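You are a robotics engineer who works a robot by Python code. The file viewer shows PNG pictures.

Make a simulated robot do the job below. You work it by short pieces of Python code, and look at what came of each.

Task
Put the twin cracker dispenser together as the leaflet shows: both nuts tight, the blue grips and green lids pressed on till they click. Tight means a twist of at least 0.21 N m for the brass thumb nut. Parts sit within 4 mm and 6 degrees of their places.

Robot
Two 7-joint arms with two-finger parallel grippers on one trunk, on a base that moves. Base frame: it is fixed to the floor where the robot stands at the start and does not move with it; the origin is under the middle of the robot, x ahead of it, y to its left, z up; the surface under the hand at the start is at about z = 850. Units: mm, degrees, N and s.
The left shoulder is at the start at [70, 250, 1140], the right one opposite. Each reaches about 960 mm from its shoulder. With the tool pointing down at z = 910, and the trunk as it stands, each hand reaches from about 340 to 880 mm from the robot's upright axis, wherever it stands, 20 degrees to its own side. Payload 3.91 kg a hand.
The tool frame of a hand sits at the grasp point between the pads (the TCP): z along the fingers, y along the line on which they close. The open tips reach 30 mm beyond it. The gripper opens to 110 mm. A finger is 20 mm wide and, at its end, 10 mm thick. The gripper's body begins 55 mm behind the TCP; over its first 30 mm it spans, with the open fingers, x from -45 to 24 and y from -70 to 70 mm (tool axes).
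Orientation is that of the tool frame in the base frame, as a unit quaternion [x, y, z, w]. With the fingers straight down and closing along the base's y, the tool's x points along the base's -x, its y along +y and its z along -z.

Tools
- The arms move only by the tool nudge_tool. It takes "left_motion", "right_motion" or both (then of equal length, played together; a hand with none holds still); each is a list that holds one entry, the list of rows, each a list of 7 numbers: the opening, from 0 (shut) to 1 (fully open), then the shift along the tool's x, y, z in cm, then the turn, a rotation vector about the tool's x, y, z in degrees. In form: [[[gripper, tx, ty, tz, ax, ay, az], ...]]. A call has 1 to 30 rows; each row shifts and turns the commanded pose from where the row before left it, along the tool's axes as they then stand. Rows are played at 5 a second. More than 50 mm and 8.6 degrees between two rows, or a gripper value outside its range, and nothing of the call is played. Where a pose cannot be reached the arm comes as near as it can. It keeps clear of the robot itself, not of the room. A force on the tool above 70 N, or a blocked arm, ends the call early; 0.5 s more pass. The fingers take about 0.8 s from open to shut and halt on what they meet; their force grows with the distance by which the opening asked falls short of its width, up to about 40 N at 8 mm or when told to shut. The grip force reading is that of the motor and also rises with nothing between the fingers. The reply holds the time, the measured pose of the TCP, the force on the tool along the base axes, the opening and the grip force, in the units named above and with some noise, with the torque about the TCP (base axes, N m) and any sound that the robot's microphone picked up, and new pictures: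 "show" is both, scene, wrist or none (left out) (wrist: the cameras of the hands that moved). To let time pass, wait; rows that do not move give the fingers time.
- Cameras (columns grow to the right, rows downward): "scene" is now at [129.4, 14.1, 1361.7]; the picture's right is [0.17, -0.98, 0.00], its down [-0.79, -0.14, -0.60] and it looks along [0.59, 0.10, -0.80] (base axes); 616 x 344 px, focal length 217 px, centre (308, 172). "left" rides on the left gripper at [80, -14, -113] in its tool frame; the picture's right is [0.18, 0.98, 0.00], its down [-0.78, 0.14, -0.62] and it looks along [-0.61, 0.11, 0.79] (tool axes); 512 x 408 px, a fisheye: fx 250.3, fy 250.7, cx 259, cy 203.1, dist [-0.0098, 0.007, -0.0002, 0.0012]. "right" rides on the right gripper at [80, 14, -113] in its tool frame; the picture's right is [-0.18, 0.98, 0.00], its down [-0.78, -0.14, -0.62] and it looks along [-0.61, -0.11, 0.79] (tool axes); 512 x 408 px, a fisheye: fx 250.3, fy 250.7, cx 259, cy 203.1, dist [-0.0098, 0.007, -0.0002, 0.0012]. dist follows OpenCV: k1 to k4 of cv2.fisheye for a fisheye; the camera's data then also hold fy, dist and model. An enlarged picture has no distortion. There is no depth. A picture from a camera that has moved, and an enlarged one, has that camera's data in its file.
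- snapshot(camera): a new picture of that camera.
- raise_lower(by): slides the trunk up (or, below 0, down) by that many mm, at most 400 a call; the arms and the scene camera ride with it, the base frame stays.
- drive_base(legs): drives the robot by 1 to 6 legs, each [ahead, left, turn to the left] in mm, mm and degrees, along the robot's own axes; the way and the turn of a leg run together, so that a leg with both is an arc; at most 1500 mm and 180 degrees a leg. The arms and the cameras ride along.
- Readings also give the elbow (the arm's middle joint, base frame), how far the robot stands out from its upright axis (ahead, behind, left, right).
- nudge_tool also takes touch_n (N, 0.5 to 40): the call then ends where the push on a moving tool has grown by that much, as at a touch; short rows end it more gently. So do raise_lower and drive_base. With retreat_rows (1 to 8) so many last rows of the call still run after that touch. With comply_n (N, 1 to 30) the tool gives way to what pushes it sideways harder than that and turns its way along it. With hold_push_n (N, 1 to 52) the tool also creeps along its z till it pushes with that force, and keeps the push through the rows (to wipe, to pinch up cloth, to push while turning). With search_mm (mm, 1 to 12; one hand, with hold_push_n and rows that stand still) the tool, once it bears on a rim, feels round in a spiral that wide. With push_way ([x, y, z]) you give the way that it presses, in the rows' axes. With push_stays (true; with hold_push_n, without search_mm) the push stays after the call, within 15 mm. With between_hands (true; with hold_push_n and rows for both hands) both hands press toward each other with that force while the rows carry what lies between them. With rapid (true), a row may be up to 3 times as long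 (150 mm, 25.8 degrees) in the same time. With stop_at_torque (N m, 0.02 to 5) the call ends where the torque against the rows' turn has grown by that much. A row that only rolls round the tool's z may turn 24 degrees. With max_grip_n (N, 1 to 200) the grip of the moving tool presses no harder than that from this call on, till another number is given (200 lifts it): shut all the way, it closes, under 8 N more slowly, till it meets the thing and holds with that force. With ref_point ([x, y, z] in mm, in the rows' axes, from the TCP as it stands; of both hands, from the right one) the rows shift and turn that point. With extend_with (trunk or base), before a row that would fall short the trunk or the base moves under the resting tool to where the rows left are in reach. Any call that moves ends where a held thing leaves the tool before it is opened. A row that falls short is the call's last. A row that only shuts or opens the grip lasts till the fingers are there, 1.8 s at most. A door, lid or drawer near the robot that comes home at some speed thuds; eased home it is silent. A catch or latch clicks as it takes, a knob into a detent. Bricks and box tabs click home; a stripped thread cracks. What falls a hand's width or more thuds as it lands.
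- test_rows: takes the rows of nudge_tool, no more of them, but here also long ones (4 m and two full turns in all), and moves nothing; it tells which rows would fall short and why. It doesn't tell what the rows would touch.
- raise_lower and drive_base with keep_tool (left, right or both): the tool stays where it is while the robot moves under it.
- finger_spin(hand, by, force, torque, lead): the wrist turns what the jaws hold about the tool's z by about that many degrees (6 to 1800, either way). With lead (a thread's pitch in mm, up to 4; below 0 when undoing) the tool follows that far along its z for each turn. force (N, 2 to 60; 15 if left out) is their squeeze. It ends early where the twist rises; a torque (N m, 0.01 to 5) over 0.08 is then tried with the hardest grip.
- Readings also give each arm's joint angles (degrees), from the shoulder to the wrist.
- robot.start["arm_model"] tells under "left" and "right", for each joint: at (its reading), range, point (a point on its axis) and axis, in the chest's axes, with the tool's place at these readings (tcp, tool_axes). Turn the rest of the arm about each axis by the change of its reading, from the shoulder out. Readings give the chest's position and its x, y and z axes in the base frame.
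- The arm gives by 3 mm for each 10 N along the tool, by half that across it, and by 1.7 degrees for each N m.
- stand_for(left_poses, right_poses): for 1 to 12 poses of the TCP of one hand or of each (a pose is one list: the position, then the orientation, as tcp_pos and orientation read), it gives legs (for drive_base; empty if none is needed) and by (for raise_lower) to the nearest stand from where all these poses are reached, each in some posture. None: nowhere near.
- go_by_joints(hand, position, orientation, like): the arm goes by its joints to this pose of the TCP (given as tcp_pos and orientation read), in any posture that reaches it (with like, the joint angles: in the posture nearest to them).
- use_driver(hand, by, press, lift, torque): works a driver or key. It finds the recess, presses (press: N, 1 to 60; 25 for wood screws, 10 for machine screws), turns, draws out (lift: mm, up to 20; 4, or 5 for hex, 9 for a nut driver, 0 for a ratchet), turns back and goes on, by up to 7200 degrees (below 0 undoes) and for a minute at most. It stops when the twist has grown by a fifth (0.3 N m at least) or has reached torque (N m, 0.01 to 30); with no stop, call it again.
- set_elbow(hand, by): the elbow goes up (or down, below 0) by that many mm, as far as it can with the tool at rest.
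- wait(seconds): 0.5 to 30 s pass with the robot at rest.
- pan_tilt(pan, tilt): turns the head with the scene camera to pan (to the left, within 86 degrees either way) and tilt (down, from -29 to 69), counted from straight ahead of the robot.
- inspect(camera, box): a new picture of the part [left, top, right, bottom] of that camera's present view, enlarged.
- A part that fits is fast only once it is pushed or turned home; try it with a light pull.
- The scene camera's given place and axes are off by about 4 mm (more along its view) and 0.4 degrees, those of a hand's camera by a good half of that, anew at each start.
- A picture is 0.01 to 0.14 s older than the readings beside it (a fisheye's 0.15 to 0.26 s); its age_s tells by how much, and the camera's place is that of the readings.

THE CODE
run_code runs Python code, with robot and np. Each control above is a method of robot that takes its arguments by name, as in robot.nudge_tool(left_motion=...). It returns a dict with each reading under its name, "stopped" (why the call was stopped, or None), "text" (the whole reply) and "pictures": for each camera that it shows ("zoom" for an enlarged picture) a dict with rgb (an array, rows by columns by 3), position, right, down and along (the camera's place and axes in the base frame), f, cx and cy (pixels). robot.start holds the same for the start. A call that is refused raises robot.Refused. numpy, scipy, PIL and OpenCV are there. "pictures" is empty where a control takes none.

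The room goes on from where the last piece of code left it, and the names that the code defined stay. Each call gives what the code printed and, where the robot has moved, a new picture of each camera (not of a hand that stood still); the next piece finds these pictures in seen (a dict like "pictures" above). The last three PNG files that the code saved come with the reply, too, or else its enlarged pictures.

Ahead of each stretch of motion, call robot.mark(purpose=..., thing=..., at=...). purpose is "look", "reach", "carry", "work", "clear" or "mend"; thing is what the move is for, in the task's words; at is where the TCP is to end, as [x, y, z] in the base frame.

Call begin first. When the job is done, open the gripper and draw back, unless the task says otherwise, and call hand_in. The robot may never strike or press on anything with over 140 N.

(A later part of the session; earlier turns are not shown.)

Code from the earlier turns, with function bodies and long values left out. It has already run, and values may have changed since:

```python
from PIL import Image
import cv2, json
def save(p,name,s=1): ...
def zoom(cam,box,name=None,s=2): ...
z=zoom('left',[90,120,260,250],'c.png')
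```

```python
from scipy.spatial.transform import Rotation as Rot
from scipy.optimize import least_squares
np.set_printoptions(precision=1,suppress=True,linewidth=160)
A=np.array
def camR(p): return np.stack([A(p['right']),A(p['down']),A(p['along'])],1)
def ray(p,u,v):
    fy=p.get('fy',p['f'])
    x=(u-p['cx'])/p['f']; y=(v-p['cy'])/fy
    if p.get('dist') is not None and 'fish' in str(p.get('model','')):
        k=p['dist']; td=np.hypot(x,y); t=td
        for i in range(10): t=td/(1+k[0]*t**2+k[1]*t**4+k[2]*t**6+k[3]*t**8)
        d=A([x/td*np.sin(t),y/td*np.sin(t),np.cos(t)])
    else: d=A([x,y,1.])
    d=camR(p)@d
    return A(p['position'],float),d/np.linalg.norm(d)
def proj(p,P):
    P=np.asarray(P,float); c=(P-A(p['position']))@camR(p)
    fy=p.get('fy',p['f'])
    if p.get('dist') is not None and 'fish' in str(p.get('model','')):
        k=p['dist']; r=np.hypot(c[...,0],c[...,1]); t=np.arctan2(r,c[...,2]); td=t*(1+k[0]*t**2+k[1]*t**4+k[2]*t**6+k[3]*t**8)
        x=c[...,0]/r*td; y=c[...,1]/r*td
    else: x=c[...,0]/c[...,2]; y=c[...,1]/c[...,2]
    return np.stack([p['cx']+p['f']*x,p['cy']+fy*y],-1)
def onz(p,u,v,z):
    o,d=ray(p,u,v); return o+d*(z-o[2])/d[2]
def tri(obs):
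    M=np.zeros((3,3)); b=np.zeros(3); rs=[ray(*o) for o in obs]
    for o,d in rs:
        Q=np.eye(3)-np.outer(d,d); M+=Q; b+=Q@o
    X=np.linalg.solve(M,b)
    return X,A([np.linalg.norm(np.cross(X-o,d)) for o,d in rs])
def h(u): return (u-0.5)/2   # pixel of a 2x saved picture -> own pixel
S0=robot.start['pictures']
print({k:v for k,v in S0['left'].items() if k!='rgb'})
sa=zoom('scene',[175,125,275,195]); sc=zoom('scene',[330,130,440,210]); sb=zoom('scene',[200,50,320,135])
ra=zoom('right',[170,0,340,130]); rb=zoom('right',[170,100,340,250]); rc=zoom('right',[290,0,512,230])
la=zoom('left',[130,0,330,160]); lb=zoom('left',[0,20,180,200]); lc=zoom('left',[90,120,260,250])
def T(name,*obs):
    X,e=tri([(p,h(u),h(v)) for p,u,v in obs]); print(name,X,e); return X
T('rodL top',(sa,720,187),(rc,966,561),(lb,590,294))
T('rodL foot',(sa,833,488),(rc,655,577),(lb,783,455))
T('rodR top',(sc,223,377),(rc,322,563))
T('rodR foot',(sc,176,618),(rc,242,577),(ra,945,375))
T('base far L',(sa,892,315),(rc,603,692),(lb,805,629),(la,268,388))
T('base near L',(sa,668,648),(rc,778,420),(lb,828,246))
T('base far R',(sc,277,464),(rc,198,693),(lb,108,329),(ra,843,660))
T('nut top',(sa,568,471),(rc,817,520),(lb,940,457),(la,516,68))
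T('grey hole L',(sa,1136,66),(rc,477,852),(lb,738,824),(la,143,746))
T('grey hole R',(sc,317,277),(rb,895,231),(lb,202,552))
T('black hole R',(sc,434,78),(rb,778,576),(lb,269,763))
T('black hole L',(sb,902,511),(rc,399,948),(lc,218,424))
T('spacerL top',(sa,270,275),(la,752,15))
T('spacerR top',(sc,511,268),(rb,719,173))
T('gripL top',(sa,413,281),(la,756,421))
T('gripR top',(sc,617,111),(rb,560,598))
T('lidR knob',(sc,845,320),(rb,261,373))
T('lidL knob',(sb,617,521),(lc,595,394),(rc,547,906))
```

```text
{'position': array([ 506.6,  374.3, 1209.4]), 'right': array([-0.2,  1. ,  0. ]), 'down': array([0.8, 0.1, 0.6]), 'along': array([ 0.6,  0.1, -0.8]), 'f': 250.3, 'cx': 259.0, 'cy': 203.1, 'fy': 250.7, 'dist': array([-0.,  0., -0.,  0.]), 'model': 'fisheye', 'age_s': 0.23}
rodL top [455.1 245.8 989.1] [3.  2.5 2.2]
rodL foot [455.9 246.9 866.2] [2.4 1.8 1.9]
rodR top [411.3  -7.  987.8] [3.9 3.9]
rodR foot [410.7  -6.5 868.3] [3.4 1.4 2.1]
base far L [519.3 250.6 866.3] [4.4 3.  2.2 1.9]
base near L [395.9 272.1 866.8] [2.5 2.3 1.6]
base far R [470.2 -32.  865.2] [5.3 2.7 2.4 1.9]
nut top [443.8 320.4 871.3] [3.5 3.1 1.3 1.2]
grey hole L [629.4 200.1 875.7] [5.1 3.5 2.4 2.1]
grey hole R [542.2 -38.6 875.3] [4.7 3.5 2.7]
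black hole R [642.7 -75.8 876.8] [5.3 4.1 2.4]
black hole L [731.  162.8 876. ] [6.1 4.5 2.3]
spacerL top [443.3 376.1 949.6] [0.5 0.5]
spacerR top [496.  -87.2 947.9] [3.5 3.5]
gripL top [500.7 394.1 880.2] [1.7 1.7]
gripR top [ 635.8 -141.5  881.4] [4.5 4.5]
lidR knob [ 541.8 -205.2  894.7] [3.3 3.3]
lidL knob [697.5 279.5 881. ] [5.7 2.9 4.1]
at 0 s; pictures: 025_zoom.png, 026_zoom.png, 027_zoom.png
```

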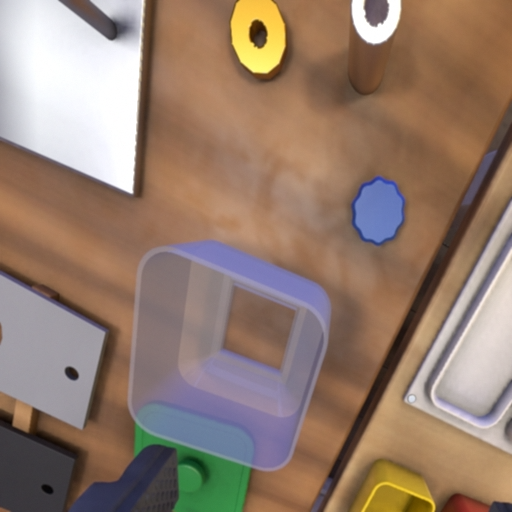

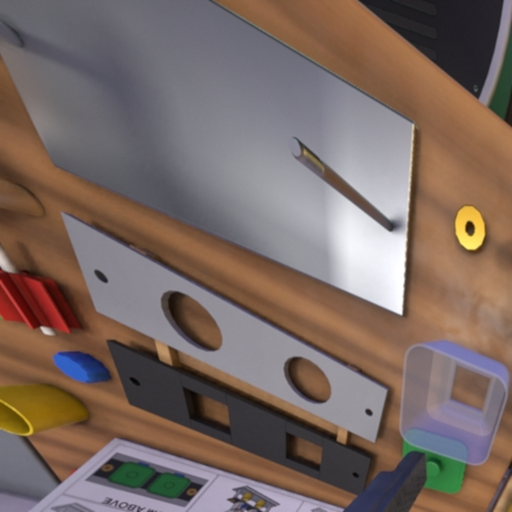

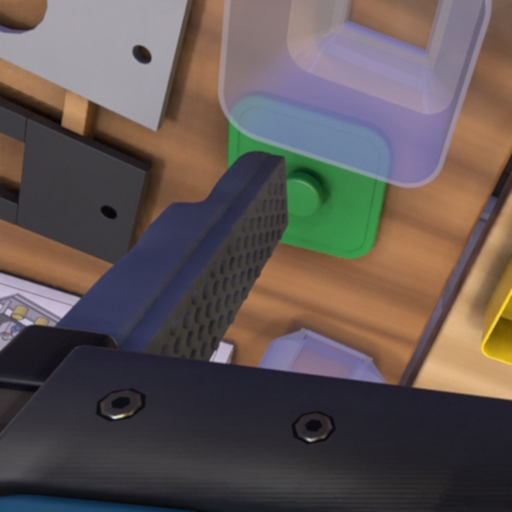

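```python
sd=zoom('scene',[385,85,455,145],'a.png')
se=zoom('scene',[320,180,440,295],'b.png')
sf=zoom('scene',[260,95,390,185],'c.png')
```

```text
at 0 s; pictures: a.png, b.png, c.png
```

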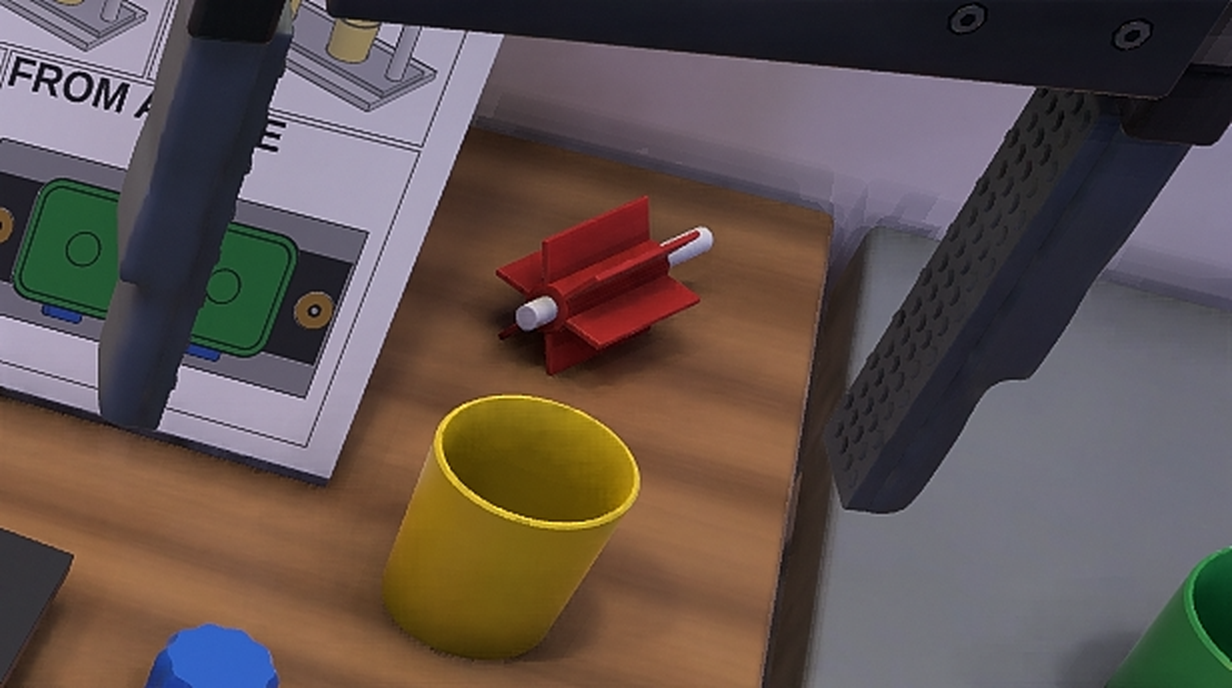

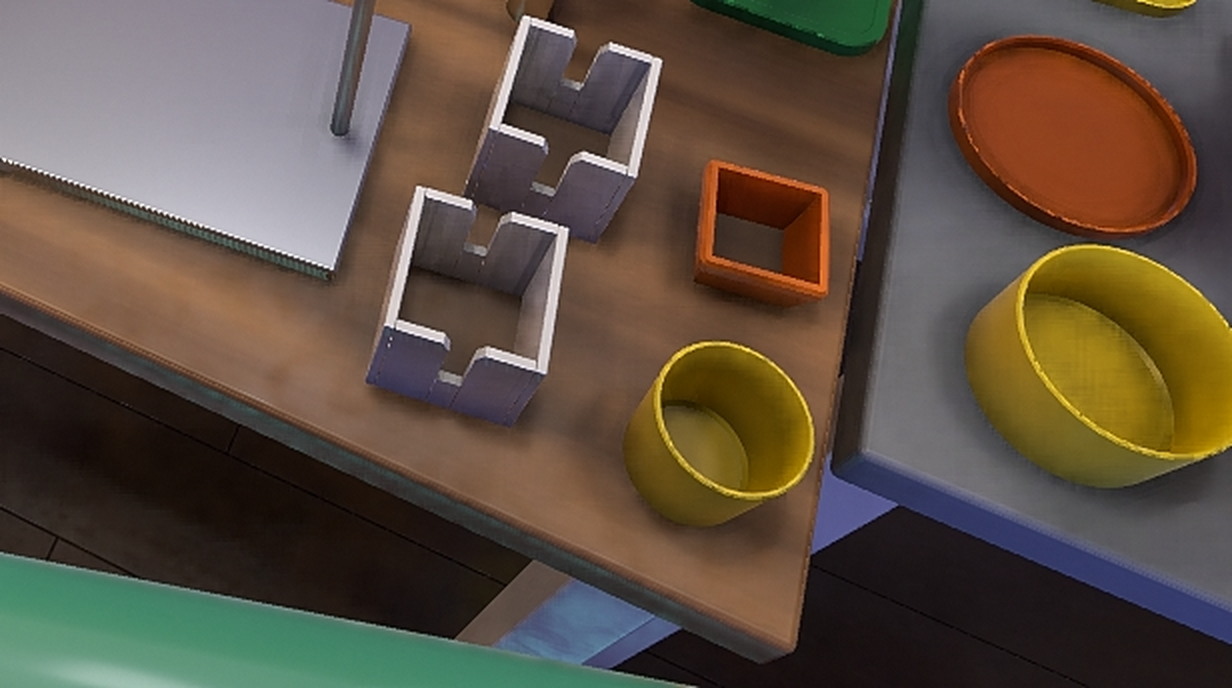

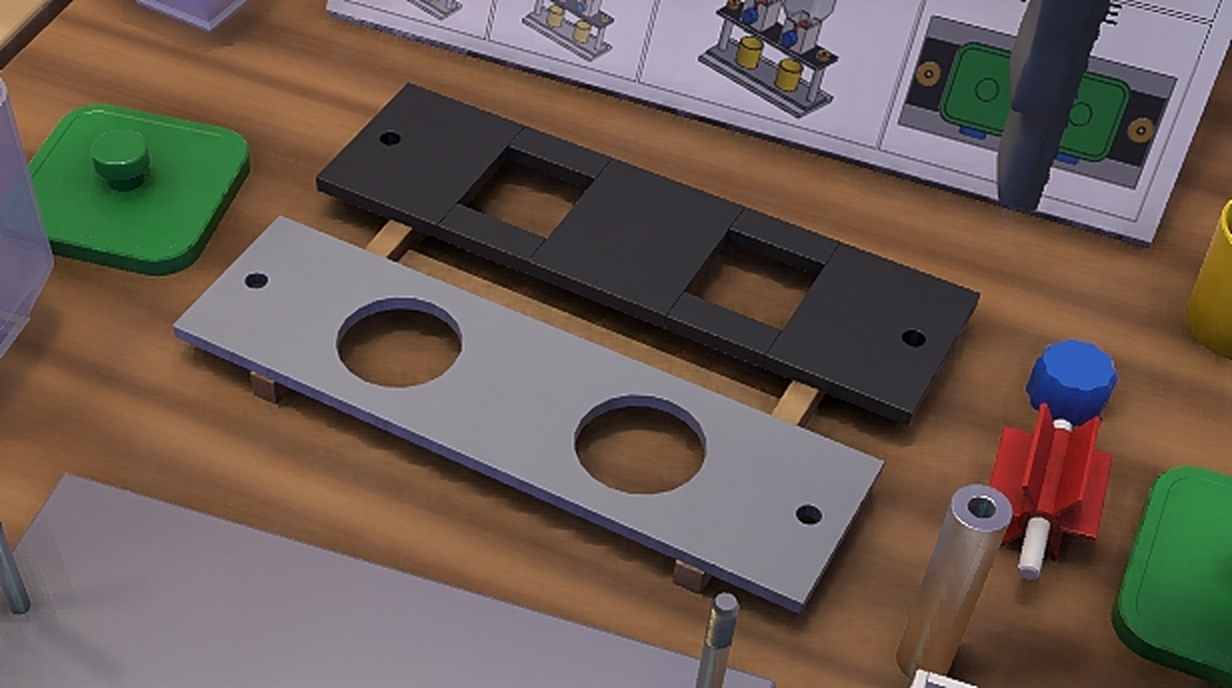

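```python
def ortho(p,xr,yr,z,res=1.0,grid=None):
    # picture up = +x, picture left = +y
    xs=np.arange(xr[1],xr[0],-res); ys=np.arange(yr[1],yr[0],-res)
    X,Y=np.meshgrid(xs,ys,indexing='ij')
    P=np.stack([X,Y,np.full_like(X,z,dtype=float)],-1)
    uv=proj(p,P).astype(np.float32)
    im=cv2.remap(p['rgb'],uv[...,0],uv[...,1],cv2.INTER_CUBIC)
    if grid:
        im=im.copy()
        for x in np.arange(np.ceil(xr[0]/grid)*grid,xr[1],grid):
            r=int(round((xr[1]-x)/res)); ov=im.copy(); cv2.line(ov,(0,r),(im.shape[1],r),(255,255,255),1); im=cv2.addWeighted(ov,.3,im,.7,0); cv2.putText(im,str(int(x)),(2,r-2),0,.4,(255,255,0),1)
        for y in np.arange(np.ceil(yr[0]/grid)*grid,yr[1],grid):
            c=int(round((yr[1]-y)/res)); ov=im.copy(); cv2.line(ov,(c,0),(c,im.shape[0]),(255,255,255),1); im=cv2.addWeighted(ov,.3,im,.7,0); cv2.putText(im,str(int(y)),(c+2,12),0,.4,(255,255,0),1)
    return im
sw=zoom('scene',[165,50,445,295])
im=ortho(sw,(200,1150),(-350,500),858,0.8,50)
Image.fromarray(im).save('a.png')
for n,p,u,v in [('table near R',se,797,645),('table near L',sa,63,523),('table far R',sd,833,213),('leaf R',sd,330,482),('leaf L',sb,838,380),('rotor2',sd,600,330),('cup far',sd,470,610),('chute far',sb,830,262),('hopper far',sb,703,350)]:
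    print(n,onz(p,h(u),h(v),858))
```

```text
table near R [ 244.4 -181.   858. ]
table near L [413.4 467.2 858. ]
table far R [ 913.7 -355.8  858. ]
leaf R [ 747.8 -182.1  858. ]
leaf L [855.1 224.5 858. ]
rotor2 [ 836.5 -271.4  858. ]
cup far [ 698.5 -218.2  858. ]
chute far [956.5 252.7 858. ]
hopper far [868.1 296.2 858. ]
at 0 s; pictures: a.png
```

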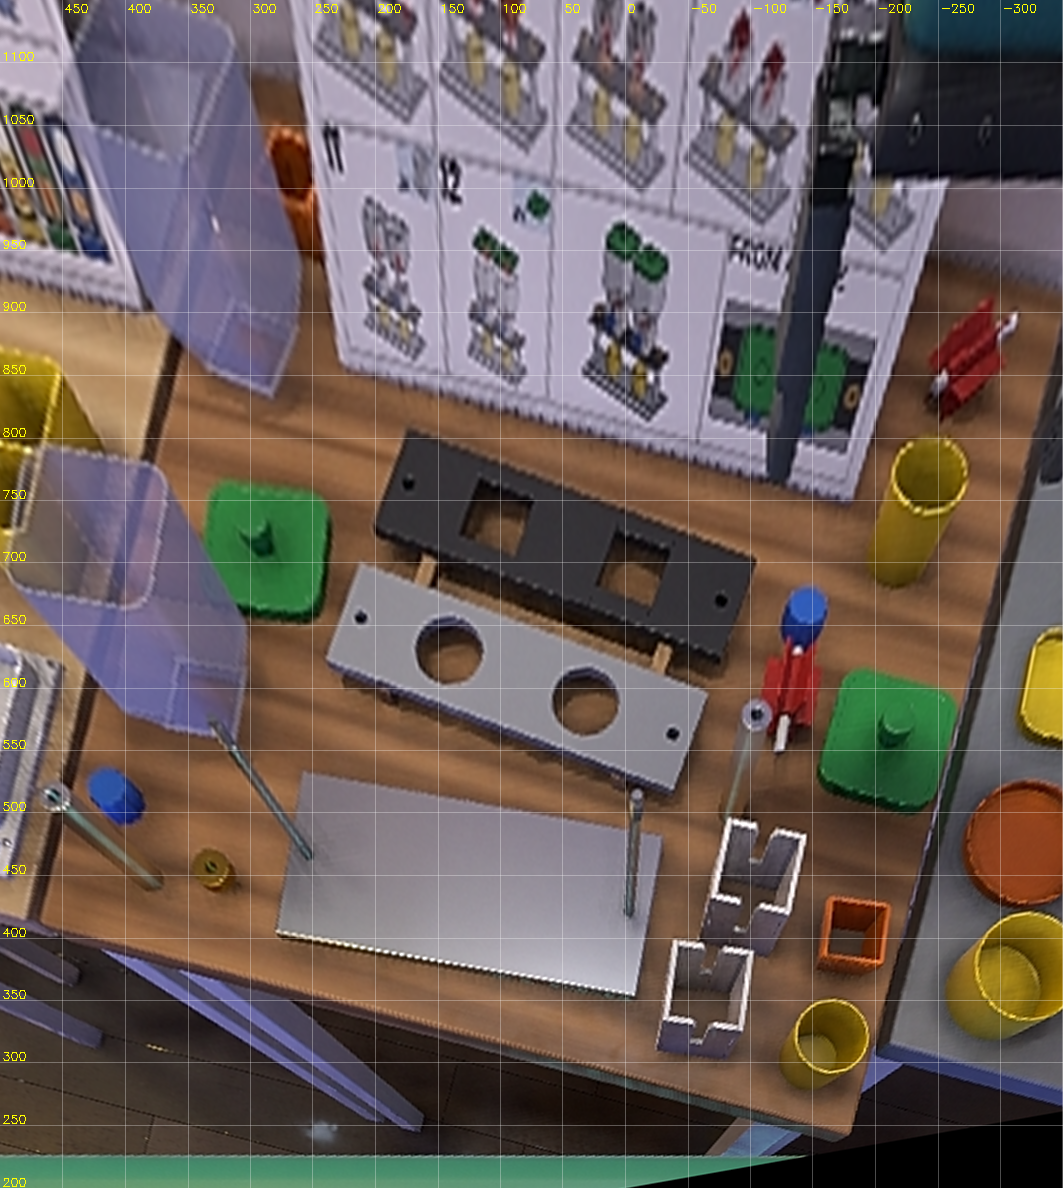

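```python
z1=zoom('right',[185,180,275,260],'a.png')
z2=zoom('left',[0,95,70,180],'b.png')
z3=zoom('scene',[262,52,302,96],'c.png')
```

```text
at 0 s; pictures: a.png, b.png, c.png
```

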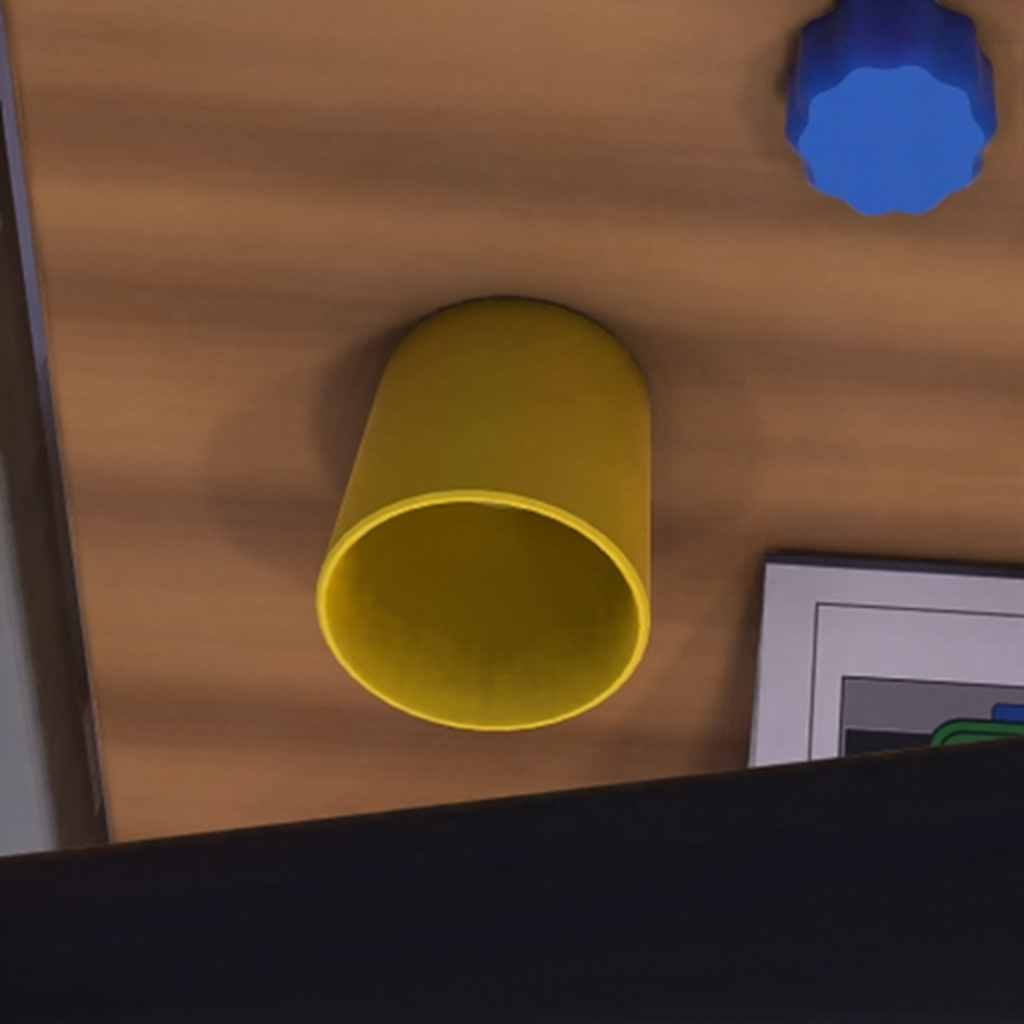

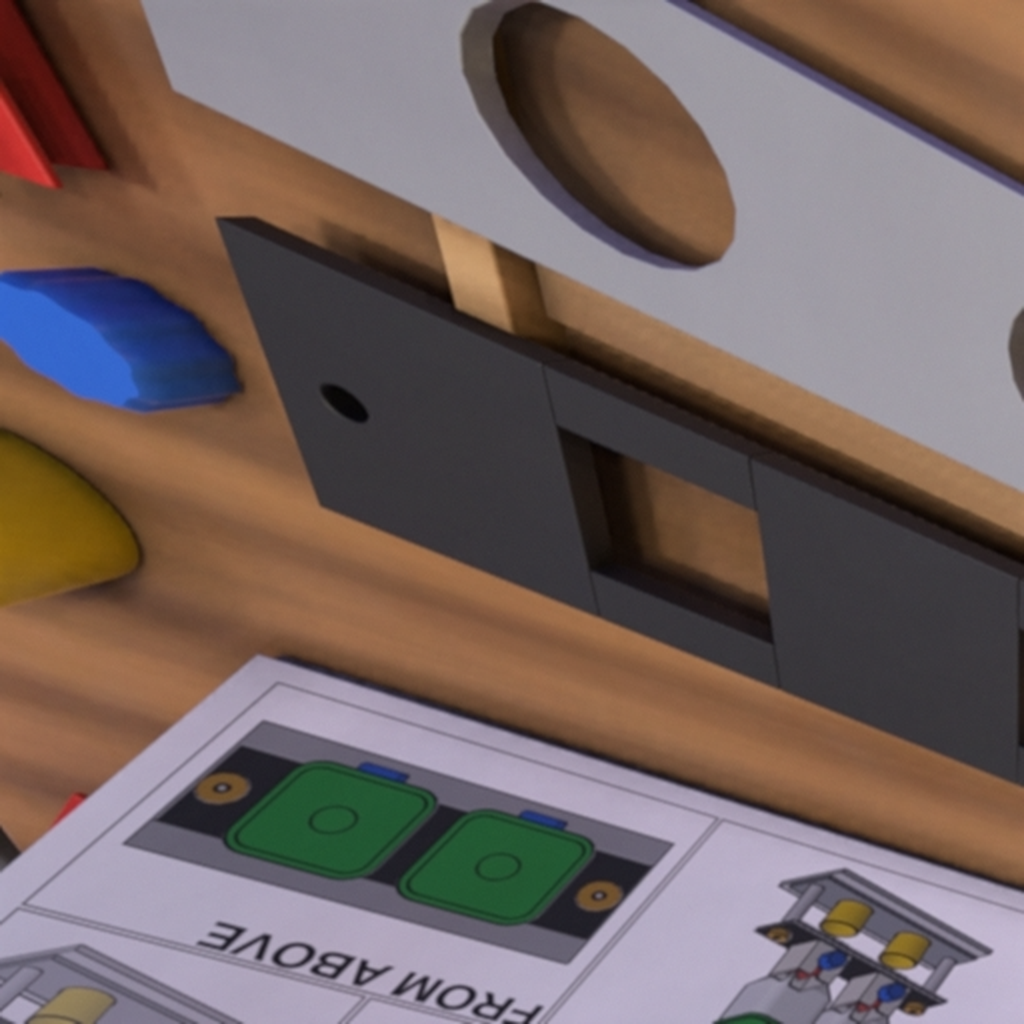

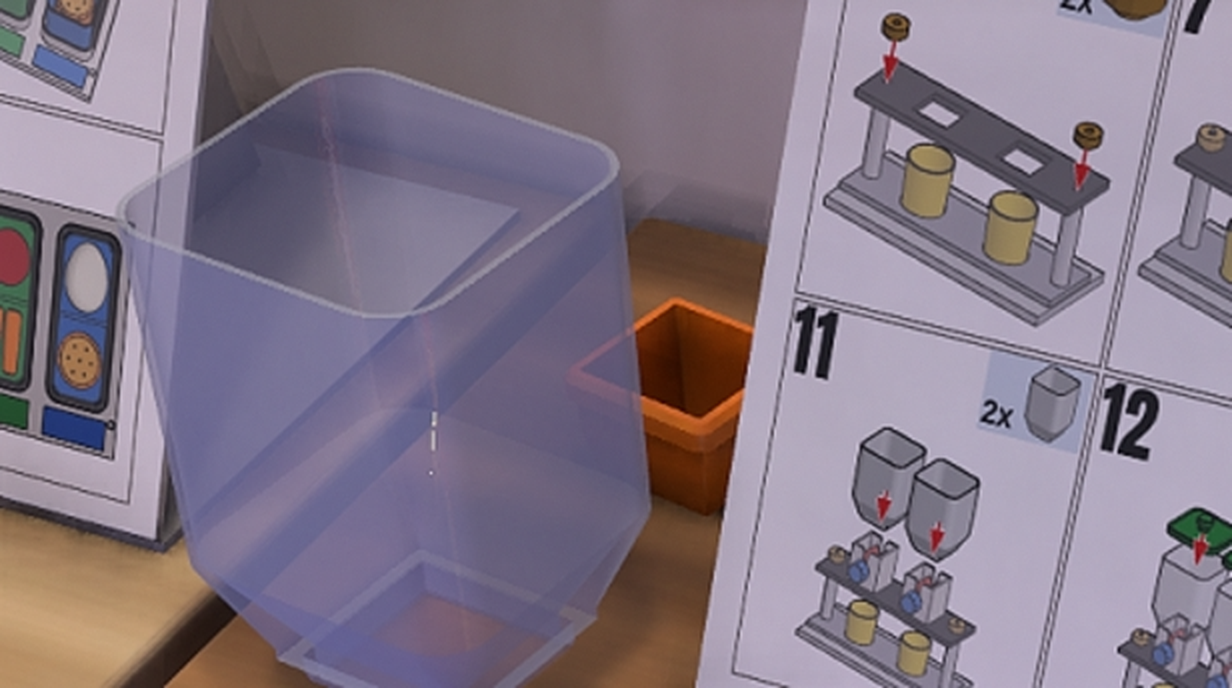

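```python
AM=robot.start['arm_model']
def fk(hand,q,full=False):
    m=AM[hand]; R=np.eye(3); t=np.zeros(3); pts=[]; axs=[]
    for i in range(7):
        p=A(m['point'][i],float); a=A(m['axis'][i],float); a/=np.linalg.norm(a)
        pts.append(R@p+t); axs.append(R@a)
        Ri=Rot.from_rotvec(a*np.radians(q[i]-m['at'][i])).as_matrix()
        t=R@(p-Ri@p)+t; R=R@Ri
    T0=Rot.from_matrix(A(m['tool_axes']).T).as_matrix()
    P=R@A(m['tcp'])+t; RR=R@T0
    return (P,RR,pts,axs) if full else (P,RR)
def Rz(d): return Rot.from_euler('z',d,degrees=True).as_matrix()
def Ry(d): return Rot.from_euler('y',d,degrees=True).as_matrix()
def Rx(d): return Rot.from_euler('x',d,degrees=True).as_matrix()
DOWN=np.diag([-1.,1,-1])
def ik(hand,P,R,stand,q0,iters=60,margin=4):
    # stand=(x,y,heading,chest z)
    Rc=Rz(stand[2]); c=A([stand[0],stand[1],stand[3]])+Rc@A([3,1.5,0])
    Pl=Rc.T@(A(P,float)-c); Rl=Rc.T@R
    rg=A(AM[hand]['range']); lo=rg[:,0]+margin; hi=rg[:,1]-margin
    q=np.clip(A(q0,float),lo,hi)
    for it in range(iters):
        p,r,pts,axs=fk(hand,q,True)
        e=np.r_[Pl-p,200*Rot.from_matrix(Rl@r.T).as_rotvec()]
        if np.linalg.norm(e)<0.3: break
        J=np.stack([np.r_[np.cross(a,p-pt),200*a] for a,pt in zip(axs,pts)],1)
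        free=np.ones(7,bool)
        n=np.linalg.norm(e); e2=e*min(1,80/n)
        for k in range(3):
            Jf=J*free; dq=np.degrees(Jf.T@np.linalg.solve(Jf@Jf.T+100*np.eye(6),e2))
            bad=((q+dq<lo)&(dq<0)&(q<=lo+1e-6))|((q+dq>hi)&(dq>0)&(q>=hi-1e-6))
            if not bad.any(): break
            free&=~bad
        q=np.clip(q+dq,lo,hi)
    el=Rc@pts[3]+c
    return q,round(float(np.linalg.norm(e)),1),el
ST=robot.start
for hd in ('left','right'):
    print(fk(hd,ST[hd+'_joint angles'])[0]@A(ST['chest axes'])+A(ST['chest position']),ST[hd+'_tcp_pos'])
# leaflet geometry
zl=zoom('scene',[285,0,425,125])
BL=onz(zl,h(244),h(533),858); BR=onz(sd,h(330),h(482),858); print(BL,BR,np.linalg.norm(BL-BR))
ed=(BL-BR)/np.linalg.norm(BL-BR); inw=A([ed[1],-ed[0],0]); print('table heading',np.degrees(np.arctan2(inw[1],inw[0])))
o,d=ray(zl,h(326),h(20)); t=((BL-o)@ed)/(d@ed); TL=o+t*d; print('top left',TL,np.linalg.norm(TL-BL),(TL-BL)@inw)
zz=z3
for zt in (885,890,895): print('chute corners',zt,[onz(zz,h(u),h(v),zt) for u,v in [(568,375),(678,299),(700,432)]], 'foot',onz(zz,h(712),h(512),858))
for zt in (980,990,1000): print('hopper top',zt,[onz(zz,h(u),h(v),zt) for u,v in [(120,212),(345,67),(618,165),(405,316)]])
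print('hopper foot',[onz(sb,h(u),h(v),858) for u,v in [(622,360),(712,397),(783,340),(697,305)]])
```

```text
[ 582.6  387.7 1100.2] [585.9, 389.1, 1097.8]
[ 480.5 -125.6 1111. ] [485.7, -125.1, 1110.1]
[856.  224.9 858. ] [ 747.8 -182.1  858. ] 421.0701567022445
table heading -14.892129992314294
top left [ 998.9  186.9 1122.5] 303.04127855230917 147.87770652544185
chute corners 885 [array([953.6, 281.5, 885. ]), array([996.5, 261.9, 885. ]), array([932.4, 240.7, 885. ])] foot [940.  241.3 858. ]
chute corners 890 [array([944.9, 278.7, 890. ]), array([987.4, 259.3, 890. ]), array([924. , 238.3, 890. ])] foot [940.  241.3 858. ]
chute corners 895 [array([936.3, 275.9, 895. ]), array([978.3, 256.7, 895. ]), array([915.6, 235.9, 895. ])] foot [940.  241.3 858. ]
hopper top 980 [array([838.7, 344.5, 980. ]), array([913.2, 314.8, 980. ]), array([878.8, 239.8, 980. ]), array([806.5, 269. , 980. ])]
hopper top 990 [array([820.1, 335.9, 990. ]), array([892.7, 306.9, 990. ]), array([859.2, 233.9, 990. ]), array([788.8, 262.3, 990. ])]
hopper top 1000 [array([ 801.5,  327.2, 1000. ]), array([ 872.1,  299. , 1000. ]), array([ 839.5,  228. , 1000. ]), array([ 771. ,  255.6, 1000. ])]
hopper foot [array([852.9, 333.1, 858. ]), array([831. , 281.1, 858. ]), array([883.3, 259.3, 858. ]), array([905.8, 310.1, 858. ])]
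at 0 s; pictures: 035_zoom.png
```

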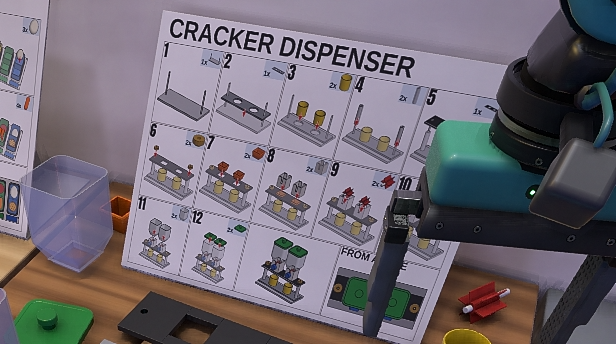

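```python
def tdown(yaw,tilt=0,tdir=None):
    # yaw: turn about base z from the start orientation; tilt: fingers point toward heading tdir
    R=Rz(yaw)@DOWN
    if tilt:
        ax=Rz(tdir)@A([0,-1.,0]); R=Rot.from_rotvec(ax*np.radians(tilt)).as_matrix()@R
    return R
QL=ST['left_joint angles']; QR=ST['right_joint angles']
tasks=[('left','chute far',[955,250,905],tdown(-25)),('left','chute far t15',[955,250,905],tdown(-25,15,-25)),('left','hopper far',[868,296,975],tdown(-22)),
('right','rotor far',[836,-271,895],tdown(-40)),('right','cup far',[698,-218,915],tdown(-15)),('right','cup near',[305,-152,915],tdown(-15)),('right','hous near',[340,-60,915],tdown(-10)),
('left','grey L+',[586,81,890],tdown(70)),('left','grey L-',[586,81,890],tdown(-110)),('right','grey R+',[586,81,890],tdown(70)),('right','grey R-',[586,81,890],tdown(-110)),
('left','put L+',[433,120,1010],tdown(80)),('left','put L-',[433,120,1010],tdown(-100)),('right','put R+',[433,120,1010],tdown(80)),('right','put R-',[433,120,1010],tdown(-100)),
('left','nutL',[456,247,1000],tdown(-10)),('right','nutR',[411,-7,1000],tdown(-10))]
for D,cz in [(360,1140),(360,1260),(420,1200)]:
    stand=(433-D*np.cos(np.radians(10)),120+D*np.sin(np.radians(10)),-10,cz); print('D',D,stand)
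    for hd,n,P,R in tasks:
        q,e,el=ik(hd,P,R,stand,QL if hd=='left' else QR,150); print('  ',n,e,q,el)
print(robot.stand_for(left_poses=[[955,250,905]+list(Rot.from_matrix(tdown(-25)).as_quat()),[433,120,1010]+list(Rot.from_matrix(tdown(-10)).as_quat())],right_poses=[[836,-271,895]+list(Rot.from_matrix(tdown(-40)).as_quat()),[340,-60,915]+list(Rot.from_matrix(tdown(-10)).as_quat())])['text'])
```

```text
D 360 (np.float64(78.46920891560512), np.float64(182.51334396009491), -10, 1140)
   chute far 76.9 [  99.2   16.9 -136.    23.   -50.3   71.4 -168. ] [ 584.2  437.3 1075.9]
   chute far t15 8.2 [  87.9   19.1  -96.5   43.8  -90.    68.2 -168. ] [ 587.3  460.8 1126.2]
   hopper far 0.0 [  83.    26.9  -71.1   59.1 -103.4  100.2 -162. ] [ 575.9  515.8 1104. ]
   rotor far 0.2 [  83.    16.4  -77.1   24.5 -102.7   88.6 -142.5] [ 467.3 -235.2 1098.6]
   cup far 0.1 [  77.6   41.2  -75.8   80.7 -100.    94.6 -137.1] [ 362.6 -373.4 1079.1]
   cup near 60.1 [  28.3   64.1  -30.4  140.   -92.3  111.  -110.3] [ 142.3 -442.8  987. ]
   hous near 44.8 [ 55.3  46.8 -61.7 140.  -94.8 111.  -91.8] [ 292.4 -392.   985.8]
   grey L+ 0.0 [  70.4   16.3  -76.3  100.5 -107.1  100.9  -19.7] [ 568.9  445.6 1015.9]
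   grey L- 257.2 [ 116.8   33.2 -118.3  113.5 -100.1   68.1 -168. ] [ 484.9  497.8 1398.9]
   grey R+ 109.0 [ 112.4   22.  -126.   105.7  -81.1   61.9 -168. ] [ 420.5 -318.5 1134.2]
   grey R- 0.0 [  77.5   21.   -84.7  102.9 -100.9   93.5    1.1] [ 447.7 -262.3 1061.5]
   put L+ 0.1 [ 84.3  16.6 -74.9 125.5 -86.4 104.   18.7] [ 587.8  444.2 1109. ]
   put L- 0.1 [  81.4   15.8  -72.3  125.5  -87.7  107.1 -161.1] [ 586.1  439.1 1090.1]
   put R+ 0.0 [  82.5   16.2  -73.2  125.7  -87.1  106.  -161.2] [ 467.5 -234.2 1096.8]
   put R- 0.0 [ 92.6  18.4 -82.2 125.6 -82.7  95.5  17.8] [ 463.4 -247.4 1161.9]
   nutL 0.0 [ 79.1  38.3 -69.  137.1 -85.2 105.8 -82.1] [ 546.2  591.6 1087.6]
   nutR 0.1 [ 83.2  39.6 -73.2 137.2 -84.2 102.3 -82.5] [ 375.1 -366.8 1109.1]
D 360 (np.float64(78.46920891560512), np.float64(182.51334396009491), -10, 1260)
   chute far 42.3 [  75.7   12.3  -83.7   30.8 -105.5   73.8 -168. ] [ 584.3  406.7 1194.5]
   chute far t15 29.9 [  76.6   17.3  -89.5   37.4 -100.8   61.2 -168. ] [ 586.   441.5 1210.3]
   hopper far 0.0 [  74.4   26.2  -73.5   57.  -106.7   90.3 -163.2] [ 567.4  512.7 1168.9]
   rotor far 6.0 [  76.     7.7  -77.3    6.  -102.3   76.4 -151.8] [ 479.4 -175.8 1169.8]
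   cup far 0.2 [  69.2   39.3  -79.4   76.  -104.7   83.7 -138.9] [ 359.5 -361.9 1150.7]
   cup near 27.8 [  19.4   69.3  -49.9  140.  -119.5   89.2 -112.1] [ 102.2 -449.4 1118.4]
   hous near 14.1 [  46.7   52.6  -79.1  140.  -122.3   94.6  -96.1] [ 238.1 -409.4 1086.6]
   grey L+ 0.0 [  59.3   15.9  -79.4   94.9 -119.    93.6  -24.7] [ 538.3  448.2 1066.4]
   grey L- 348.7 [ 132.9  -13.1 -142.1  104.2  -77.4   -3.  -165.1] [ 410.9  234.3 1539.7]
   grey R+ 83.2 [ 110.6    5.5 -143.    99.2  -80.4   39.8 -168. ] [ 456.3 -262.4 1273.3]
   grey R- 0.0 [  65.9   20.1  -87.5   97.3 -113.    87.2   -2.7] [ 426.7 -252.6 1106.1]
   put L+ 0.0 [  67.6   17.9  -80.7  125.5 -106.3  103.7   13.9] [ 561.5  457.8 1118. ]
   put L- 0.0 [  70.2   18.3  -83.   125.5 -105.   101.1 -165.4] [ 567.   459.1 1133.9]
   put R+ 0.0 [  73.6   18.8  -86.   125.6 -103.3   97.8 -164.6] [ 448.1 -247.4 1154.1]
   put R- 0.0 [  77.3   18.9  -89.4  125.6 -101.6   94.1   16.2] [ 453.5 -249.4 1177.5]
   nutL 0.0 [  64.9   40.4  -78.3  136.4 -106.6  100.1  -87.4] [ 517.   607.7 1130.9]
   nutR 0.0 [  70.5   41.2  -84.1  136.5 -105.    95.7  -86.2] [ 351.9 -371.4 1158.5]
D 420 (np.float64(19.380743734872624), np.float64(192.93223462011073), -10, 1200)
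   chute far 74.2 [  93.4    6.7 -142.8   22.5  -49.    58.4 -168. ] [ 526.8  404.3 1149.4]
   chute far t15 116.5 [  80.6   16.1  -78.    19.5 -112.5   64.5 -168. ] [ 530.5  416.8 1214.8]
   hopper far 23.0 [  84.5   19.6  -81.9   39.7  -99.5   88.5 -168. ] [ 528.2  473.7 1206.5]
   rotor far 41.1 [  80.8    7.4  -79.1    6.  -101.1   74.2 -151.4] [ 426.9 -164.5 1141.8]
   cup far 0.2 [  75.6   32.6  -77.7   62.6 -102.7   88.5 -146.1] [ 341.7 -319.3 1119.2]
   cup near 7.8 [  51.8   71.6  -69.1  140.  -107.7   89.2 -108.6] [  94.7 -452.9 1117.3]
   hous near 0.0 [  65.6   53.5  -83.4  138.5 -109.2   92.1  -96.2] [ 218.6 -410.  1098.3]
   grey L+ 0.0 [  66.5   13.8  -76.6   87.3 -113.    95.9  -30.4] [ 501.1  440.5 1049.9]
   grey L- 71.3 [ 114.9   -2.5 -143.   102.3  -95.5   32.  -168. ] [ 487.8  334.8 1355.6]
   grey R+ 180.1 [ 113.6   19.9 -136.    96.7  -83.8   54.5 -168. ] [ 357.6 -311.8 1224.3]
   grey R- 0.0 [  72.5   18.2  -84.7   89.7 -106.4   89.7   -9.1] [ 389.  -232.8 1087.5]
   put L+ 0.0 [ 75.5  18.5 -76.  118.  -97.8 104.4   6.9] [ 518.3  469.4 1110.6]
   put L- 28.3 [ 101.3   21.3 -101.9  118.7  -84.8   78.9 -168. ] [ 523.5  493.1 1161.6]
   put R+ 29.0 [ 101.5   21.5 -102.   118.8  -84.7   78.9 -168. ] [ 389.7 -261.9 1160.4]
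   put R- 0.0 [ 84.2  20.1 -84.5 118.1 -93.   95.6   7.7] [ 398.1 -247.3 1164.8]
   nutL 0.0 [ 72.4  39.2 -72.9 128.3 -97.  102.8 -93.6] [ 476.2  608.4 1110.4]
   nutR 0.0 [ 77.1  40.3 -78.  128.4 -95.3  98.9 -93.3] [ 307.5 -358.4 1134.4]
legs: None
by: None
at 0 s; pictures: scene
```

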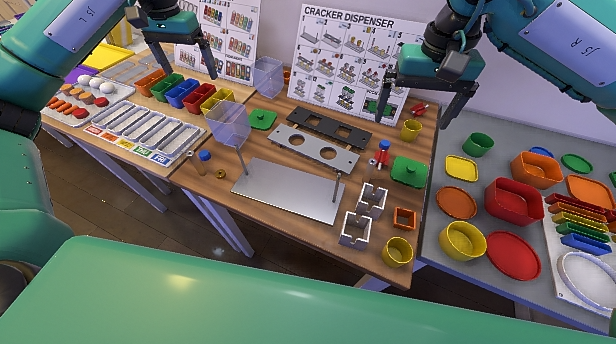

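```python
np.set_printoptions(precision=2,suppress=True,linewidth=160)
for i in range(4):
    r=robot.snapshot(camera='right'); p=r['pictures']['right']; print(p['position'],A(p['along'])*100,[k for k in r.keys()] if i==0 else '')
print(r['text'])
OBS=[]
def O(name,cam,p,u,v,s=2,w=1): OBS.append((name,cam,{k:x for k,x in p.items() if k!='rgb'},(u-(s-1)/2)/s,(v-(s-1)/2)/s,w))
cn={id(x):c for c,xs in dict(scene=[sa,sb,sc,sd,se,sf],right=[ra,rb,rc],left=[la,lb,lc,z2]).items() for x in xs}
for name,obs in [('rodL',[(sa,720,187),(rc,966,561),(lb,590,294)]),('rodR',[(sc,223,377),(rc,322,563)]),
 ('bFL',[(sa,892,315),(rc,603,692),(lb,805,629),(la,268,388)]),('bNL',[(sa,668,648),(rc,778,420),(lb,828,246)]),('bFR',[(sc,277,464),(rc,198,693),(lb,108,329),(ra,843,660)]),
 ('nut1',[(sa,568,471),(rc,817,520),(lb,940,457),(la,516,68)]),('gL',[(sa,1136,66),(rc,477,852),(lb,738,824),(la,143,746),(lc,284,108)]),('gR',[(sc,317,277),(rb,895,231),(lb,202,552),(ra,826,922)]),
 ('kR',[(sc,434,78),(rb,778,576),(lb,269,763),(z2,344,403)]),('kL',[(sb,902,511),(rc,399,948),(lc,218,424),(la,95,977)]),('spL',[(sa,270,275),(la,752,15)]),('spR',[(sc,511,268),(rb,719,173)]),
 ('gripL',[(sa,413,281),(la,756,421)]),('gripR',[(sc,617,111),(rb,560,598)]),('gFR',[(sc,401,217),(rb,797,362),(z2,173,92)]),('gNL',[(sa,1031,123),(la,214,662),(lb,775,778)]),('kFR',[(sc,509,29),(rb,700,668),(z2,321,506)])]:
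    for p,u,v in obs: O(name,cn[id(p)],p,u,v)
CAL={c:np.zeros(6) for c in ('scene','left','right')}
def cor(p,cam,cal=None):
    c=(CAL if cal is None else cal)[cam]; R=camR(p); U,_,Vt=np.linalg.svd(R); R=U@Vt
    R2=R@Rot.from_rotvec(np.radians(c[3:])).as_matrix()
    q=dict(p); q.update(position=A(p['position'])+R@c[:3],right=R2[:,0],down=R2[:,1],along=R2[:,2],cam=cam,raw={k:x for k,x in p.items() if k!='rgb'}); return q
PT={}
EXTRA=[]   # functions (PT,cal)-> residual list
def BA(verbose=True):
    names=sorted({o[0] for o in OBS if sum(x[0]==o[0] for x in OBS)>1}); obs=[o for o in OBS if o[0] in names]
    for n in names:
        if n not in PT: PT[n]=tri([(cor(o[2],o[1]),o[3],o[4]) for o in obs if o[0]==n])[0]
    cams=list(CAL); x0=np.r_[np.concatenate([CAL[c] for c in cams]),np.concatenate([PT[n] for n in names])]
    ix={n:i for i,n in enumerate(names)}
    pr=[]
    for n,c,p,u,v,w in obs:
        R=camR(p); U,_,Vt=np.linalg.svd(R); R=U@Vt; o,d=ray(p,u,v); d=np.linalg.solve(camR(p),d); d/=np.linalg.norm(d); pr.append((R,o,d))
    Rs=A([x[0] for x in pr]); Os=A([x[1] for x in pr]); Ds=A([x[2] for x in pr]); ci=A([cams.index(o[1]) for o in obs]); pi=A([ix[o[0]] for o in obs]); W=A([o[5] for o in obs],float)
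    def err(x):
        C=x[:18].reshape(3,6); P=x[18:].reshape(-1,3); dR=Rot.from_rotvec(np.radians(C[:,3:])).as_matrix()
        o=Os+np.einsum('nij,nj->ni',Rs,C[ci,:3]); d=np.einsum('nij,njk,nk->ni',Rs,dR[ci],Ds); v=P[pi]-o
        return v-d*(v*d).sum(1)[:,None], np.linalg.norm(v,axis=1)
    def res(x):
        e,dist=err(x); C=x[:18].reshape(3,6); sg=A([[3,3,4,.3,.3,.3],[1.8,1.8,2.5,.2,.2,.2],[1.8,1.8,2.5,.2,.2,.2]])
        P=dict(zip(names,x[18:].reshape(-1,3))); ex=[np.atleast_1d(f(P,dict(zip(cams,C)))) for f in EXTRA]
        return np.concatenate([(e*(W/(0.1+dist*0.0007))[:,None]).ravel(),(C/sg).ravel()]+ex)
    s=least_squares(res,x0,loss='soft_l1'); x=s.x
    for i,c in enumerate(cams): CAL[c]=x[6*i:6*i+6]
    for n in names: PT[n]=x[18:].reshape(-1,3)[ix[n]]
    e,dist=err(x); e=np.linalg.norm(e,axis=1)
    if verbose:
        cov=np.linalg.pinv(s.jac.T@s.jac); sd_=np.sqrt(np.diag(cov))
        for i,c in enumerate(cams): print(c,CAL[c],'+-',sd_[6*i:6*i+6])
        for n in names: print(n,PT[n],'+-',sd_[18+3*ix[n]:21+3*ix[n]],' '.join('%s%.1f'%(o[1][0],ee) for o,ee in zip(obs,e) if o[0]==n))
BA()
print(np.linalg.norm(PT['rodL']-PT['rodR']),np.linalg.norm(PT['gL']-PT['gR']),np.linalg.norm(PT['kL']-PT['kR']))
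```

```text
[ 404.6 -110.3 1223.3] [ 60.39 -11.01 -78.94] ['stopped', 'text', 'taken', 'pictures']
[ 404.6 -110.3 1223.3] [ 60.39 -11.01 -78.94] 
[ 404.6 -110.3 1223.3] [ 60.39 -11.01 -78.94] 
[ 404.6 -110.3 1223.3] [ 60.39 -11.01 -78.94] 
taken
scene [ 1.81  3.1  -2.19 -0.38  0.04  0.06] +- [2.19 2.62 2.53 0.23 0.17 0.17]
left [-0.8   1.68  0.6   0.07  0.05  0.06] +- [1.91 2.1  1.94 0.19 0.16 0.16]
right [ 1.38 -0.89 -0.33 -0.23  0.01 -0.26] +- [2.21 1.75 1.81 0.22 0.16 0.17]
bFL [518.99 249.83 862.32] +- [2.23 1.86 3.16] s0.7 r0.1 l0.4 l0.2
bFR [469.66 -32.91 862.28] +- [2.11 2.11 3.26] s0.5 r0.3 l0.2 r0.5
bNL [394.11 271.47 862.61] +- [2.13 1.94 3.12] s0.7 r0.4 l0.1
gFR [574.05 -67.71 872.13] +- [2.39 2.25 3.32] s0.5 r0.1 l0.4
gL [629.63 199.17 872.65] +- [2.53 1.8  3.17] s0.4 r0.6 l0.2 l0.1 l0.0
gNL [596.91 227.15 871.77] +- [2.46 1.91 3.42] s1.3 l0.5 l0.3
gR [541.97 -40.38 871.8 ] +- [2.26 2.12 3.25] s0.3 r0.1 l0.4 r0.2
gripL [500.76 395.73 869.76] +- [2.29 2.35 3.37] s0.8 l0.2
gripR [ 644.2  -145.57  866.44] +- [3.55 2.72 4.55] s0.3 r0.1
kFR [ 674.71 -104.91  872.81] +- [2.87 2.47 3.43] s0.2 r0.0 l0.2
kL [730.82 161.85 873.23] +- [3.   1.85 3.3 ] s1.0 r1.2 l0.5 l0.1
kR [642.97 -77.61 873.25] +- [2.66 2.33 3.34] s0.2 r0.1 l0.1 l0.2
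nut1 [442.89 320.06 866.58] +- [2.15 2.04 3.14] s0.3 r0.5 l0.1 l0.1
rodL [453.75 244.54 986.31] +- [1.94 1.74 2.43] s0.1 r0.0 l0.0
rodR [409.29  -8.34 984.07] +- [1.86 2.01 2.78] s1.2 r0.3
spL [442.18 376.48 941.69] +- [2.1  2.17 2.83] s0.6 l0.1
spR [496.83 -88.85 940.29] +- [2.12 2.25 3.19] s0.2 r0.1
256.7680718618407 255.08587017342418 255.06076502500497
at 0 s; pictures: none, as the robot has not moved
```

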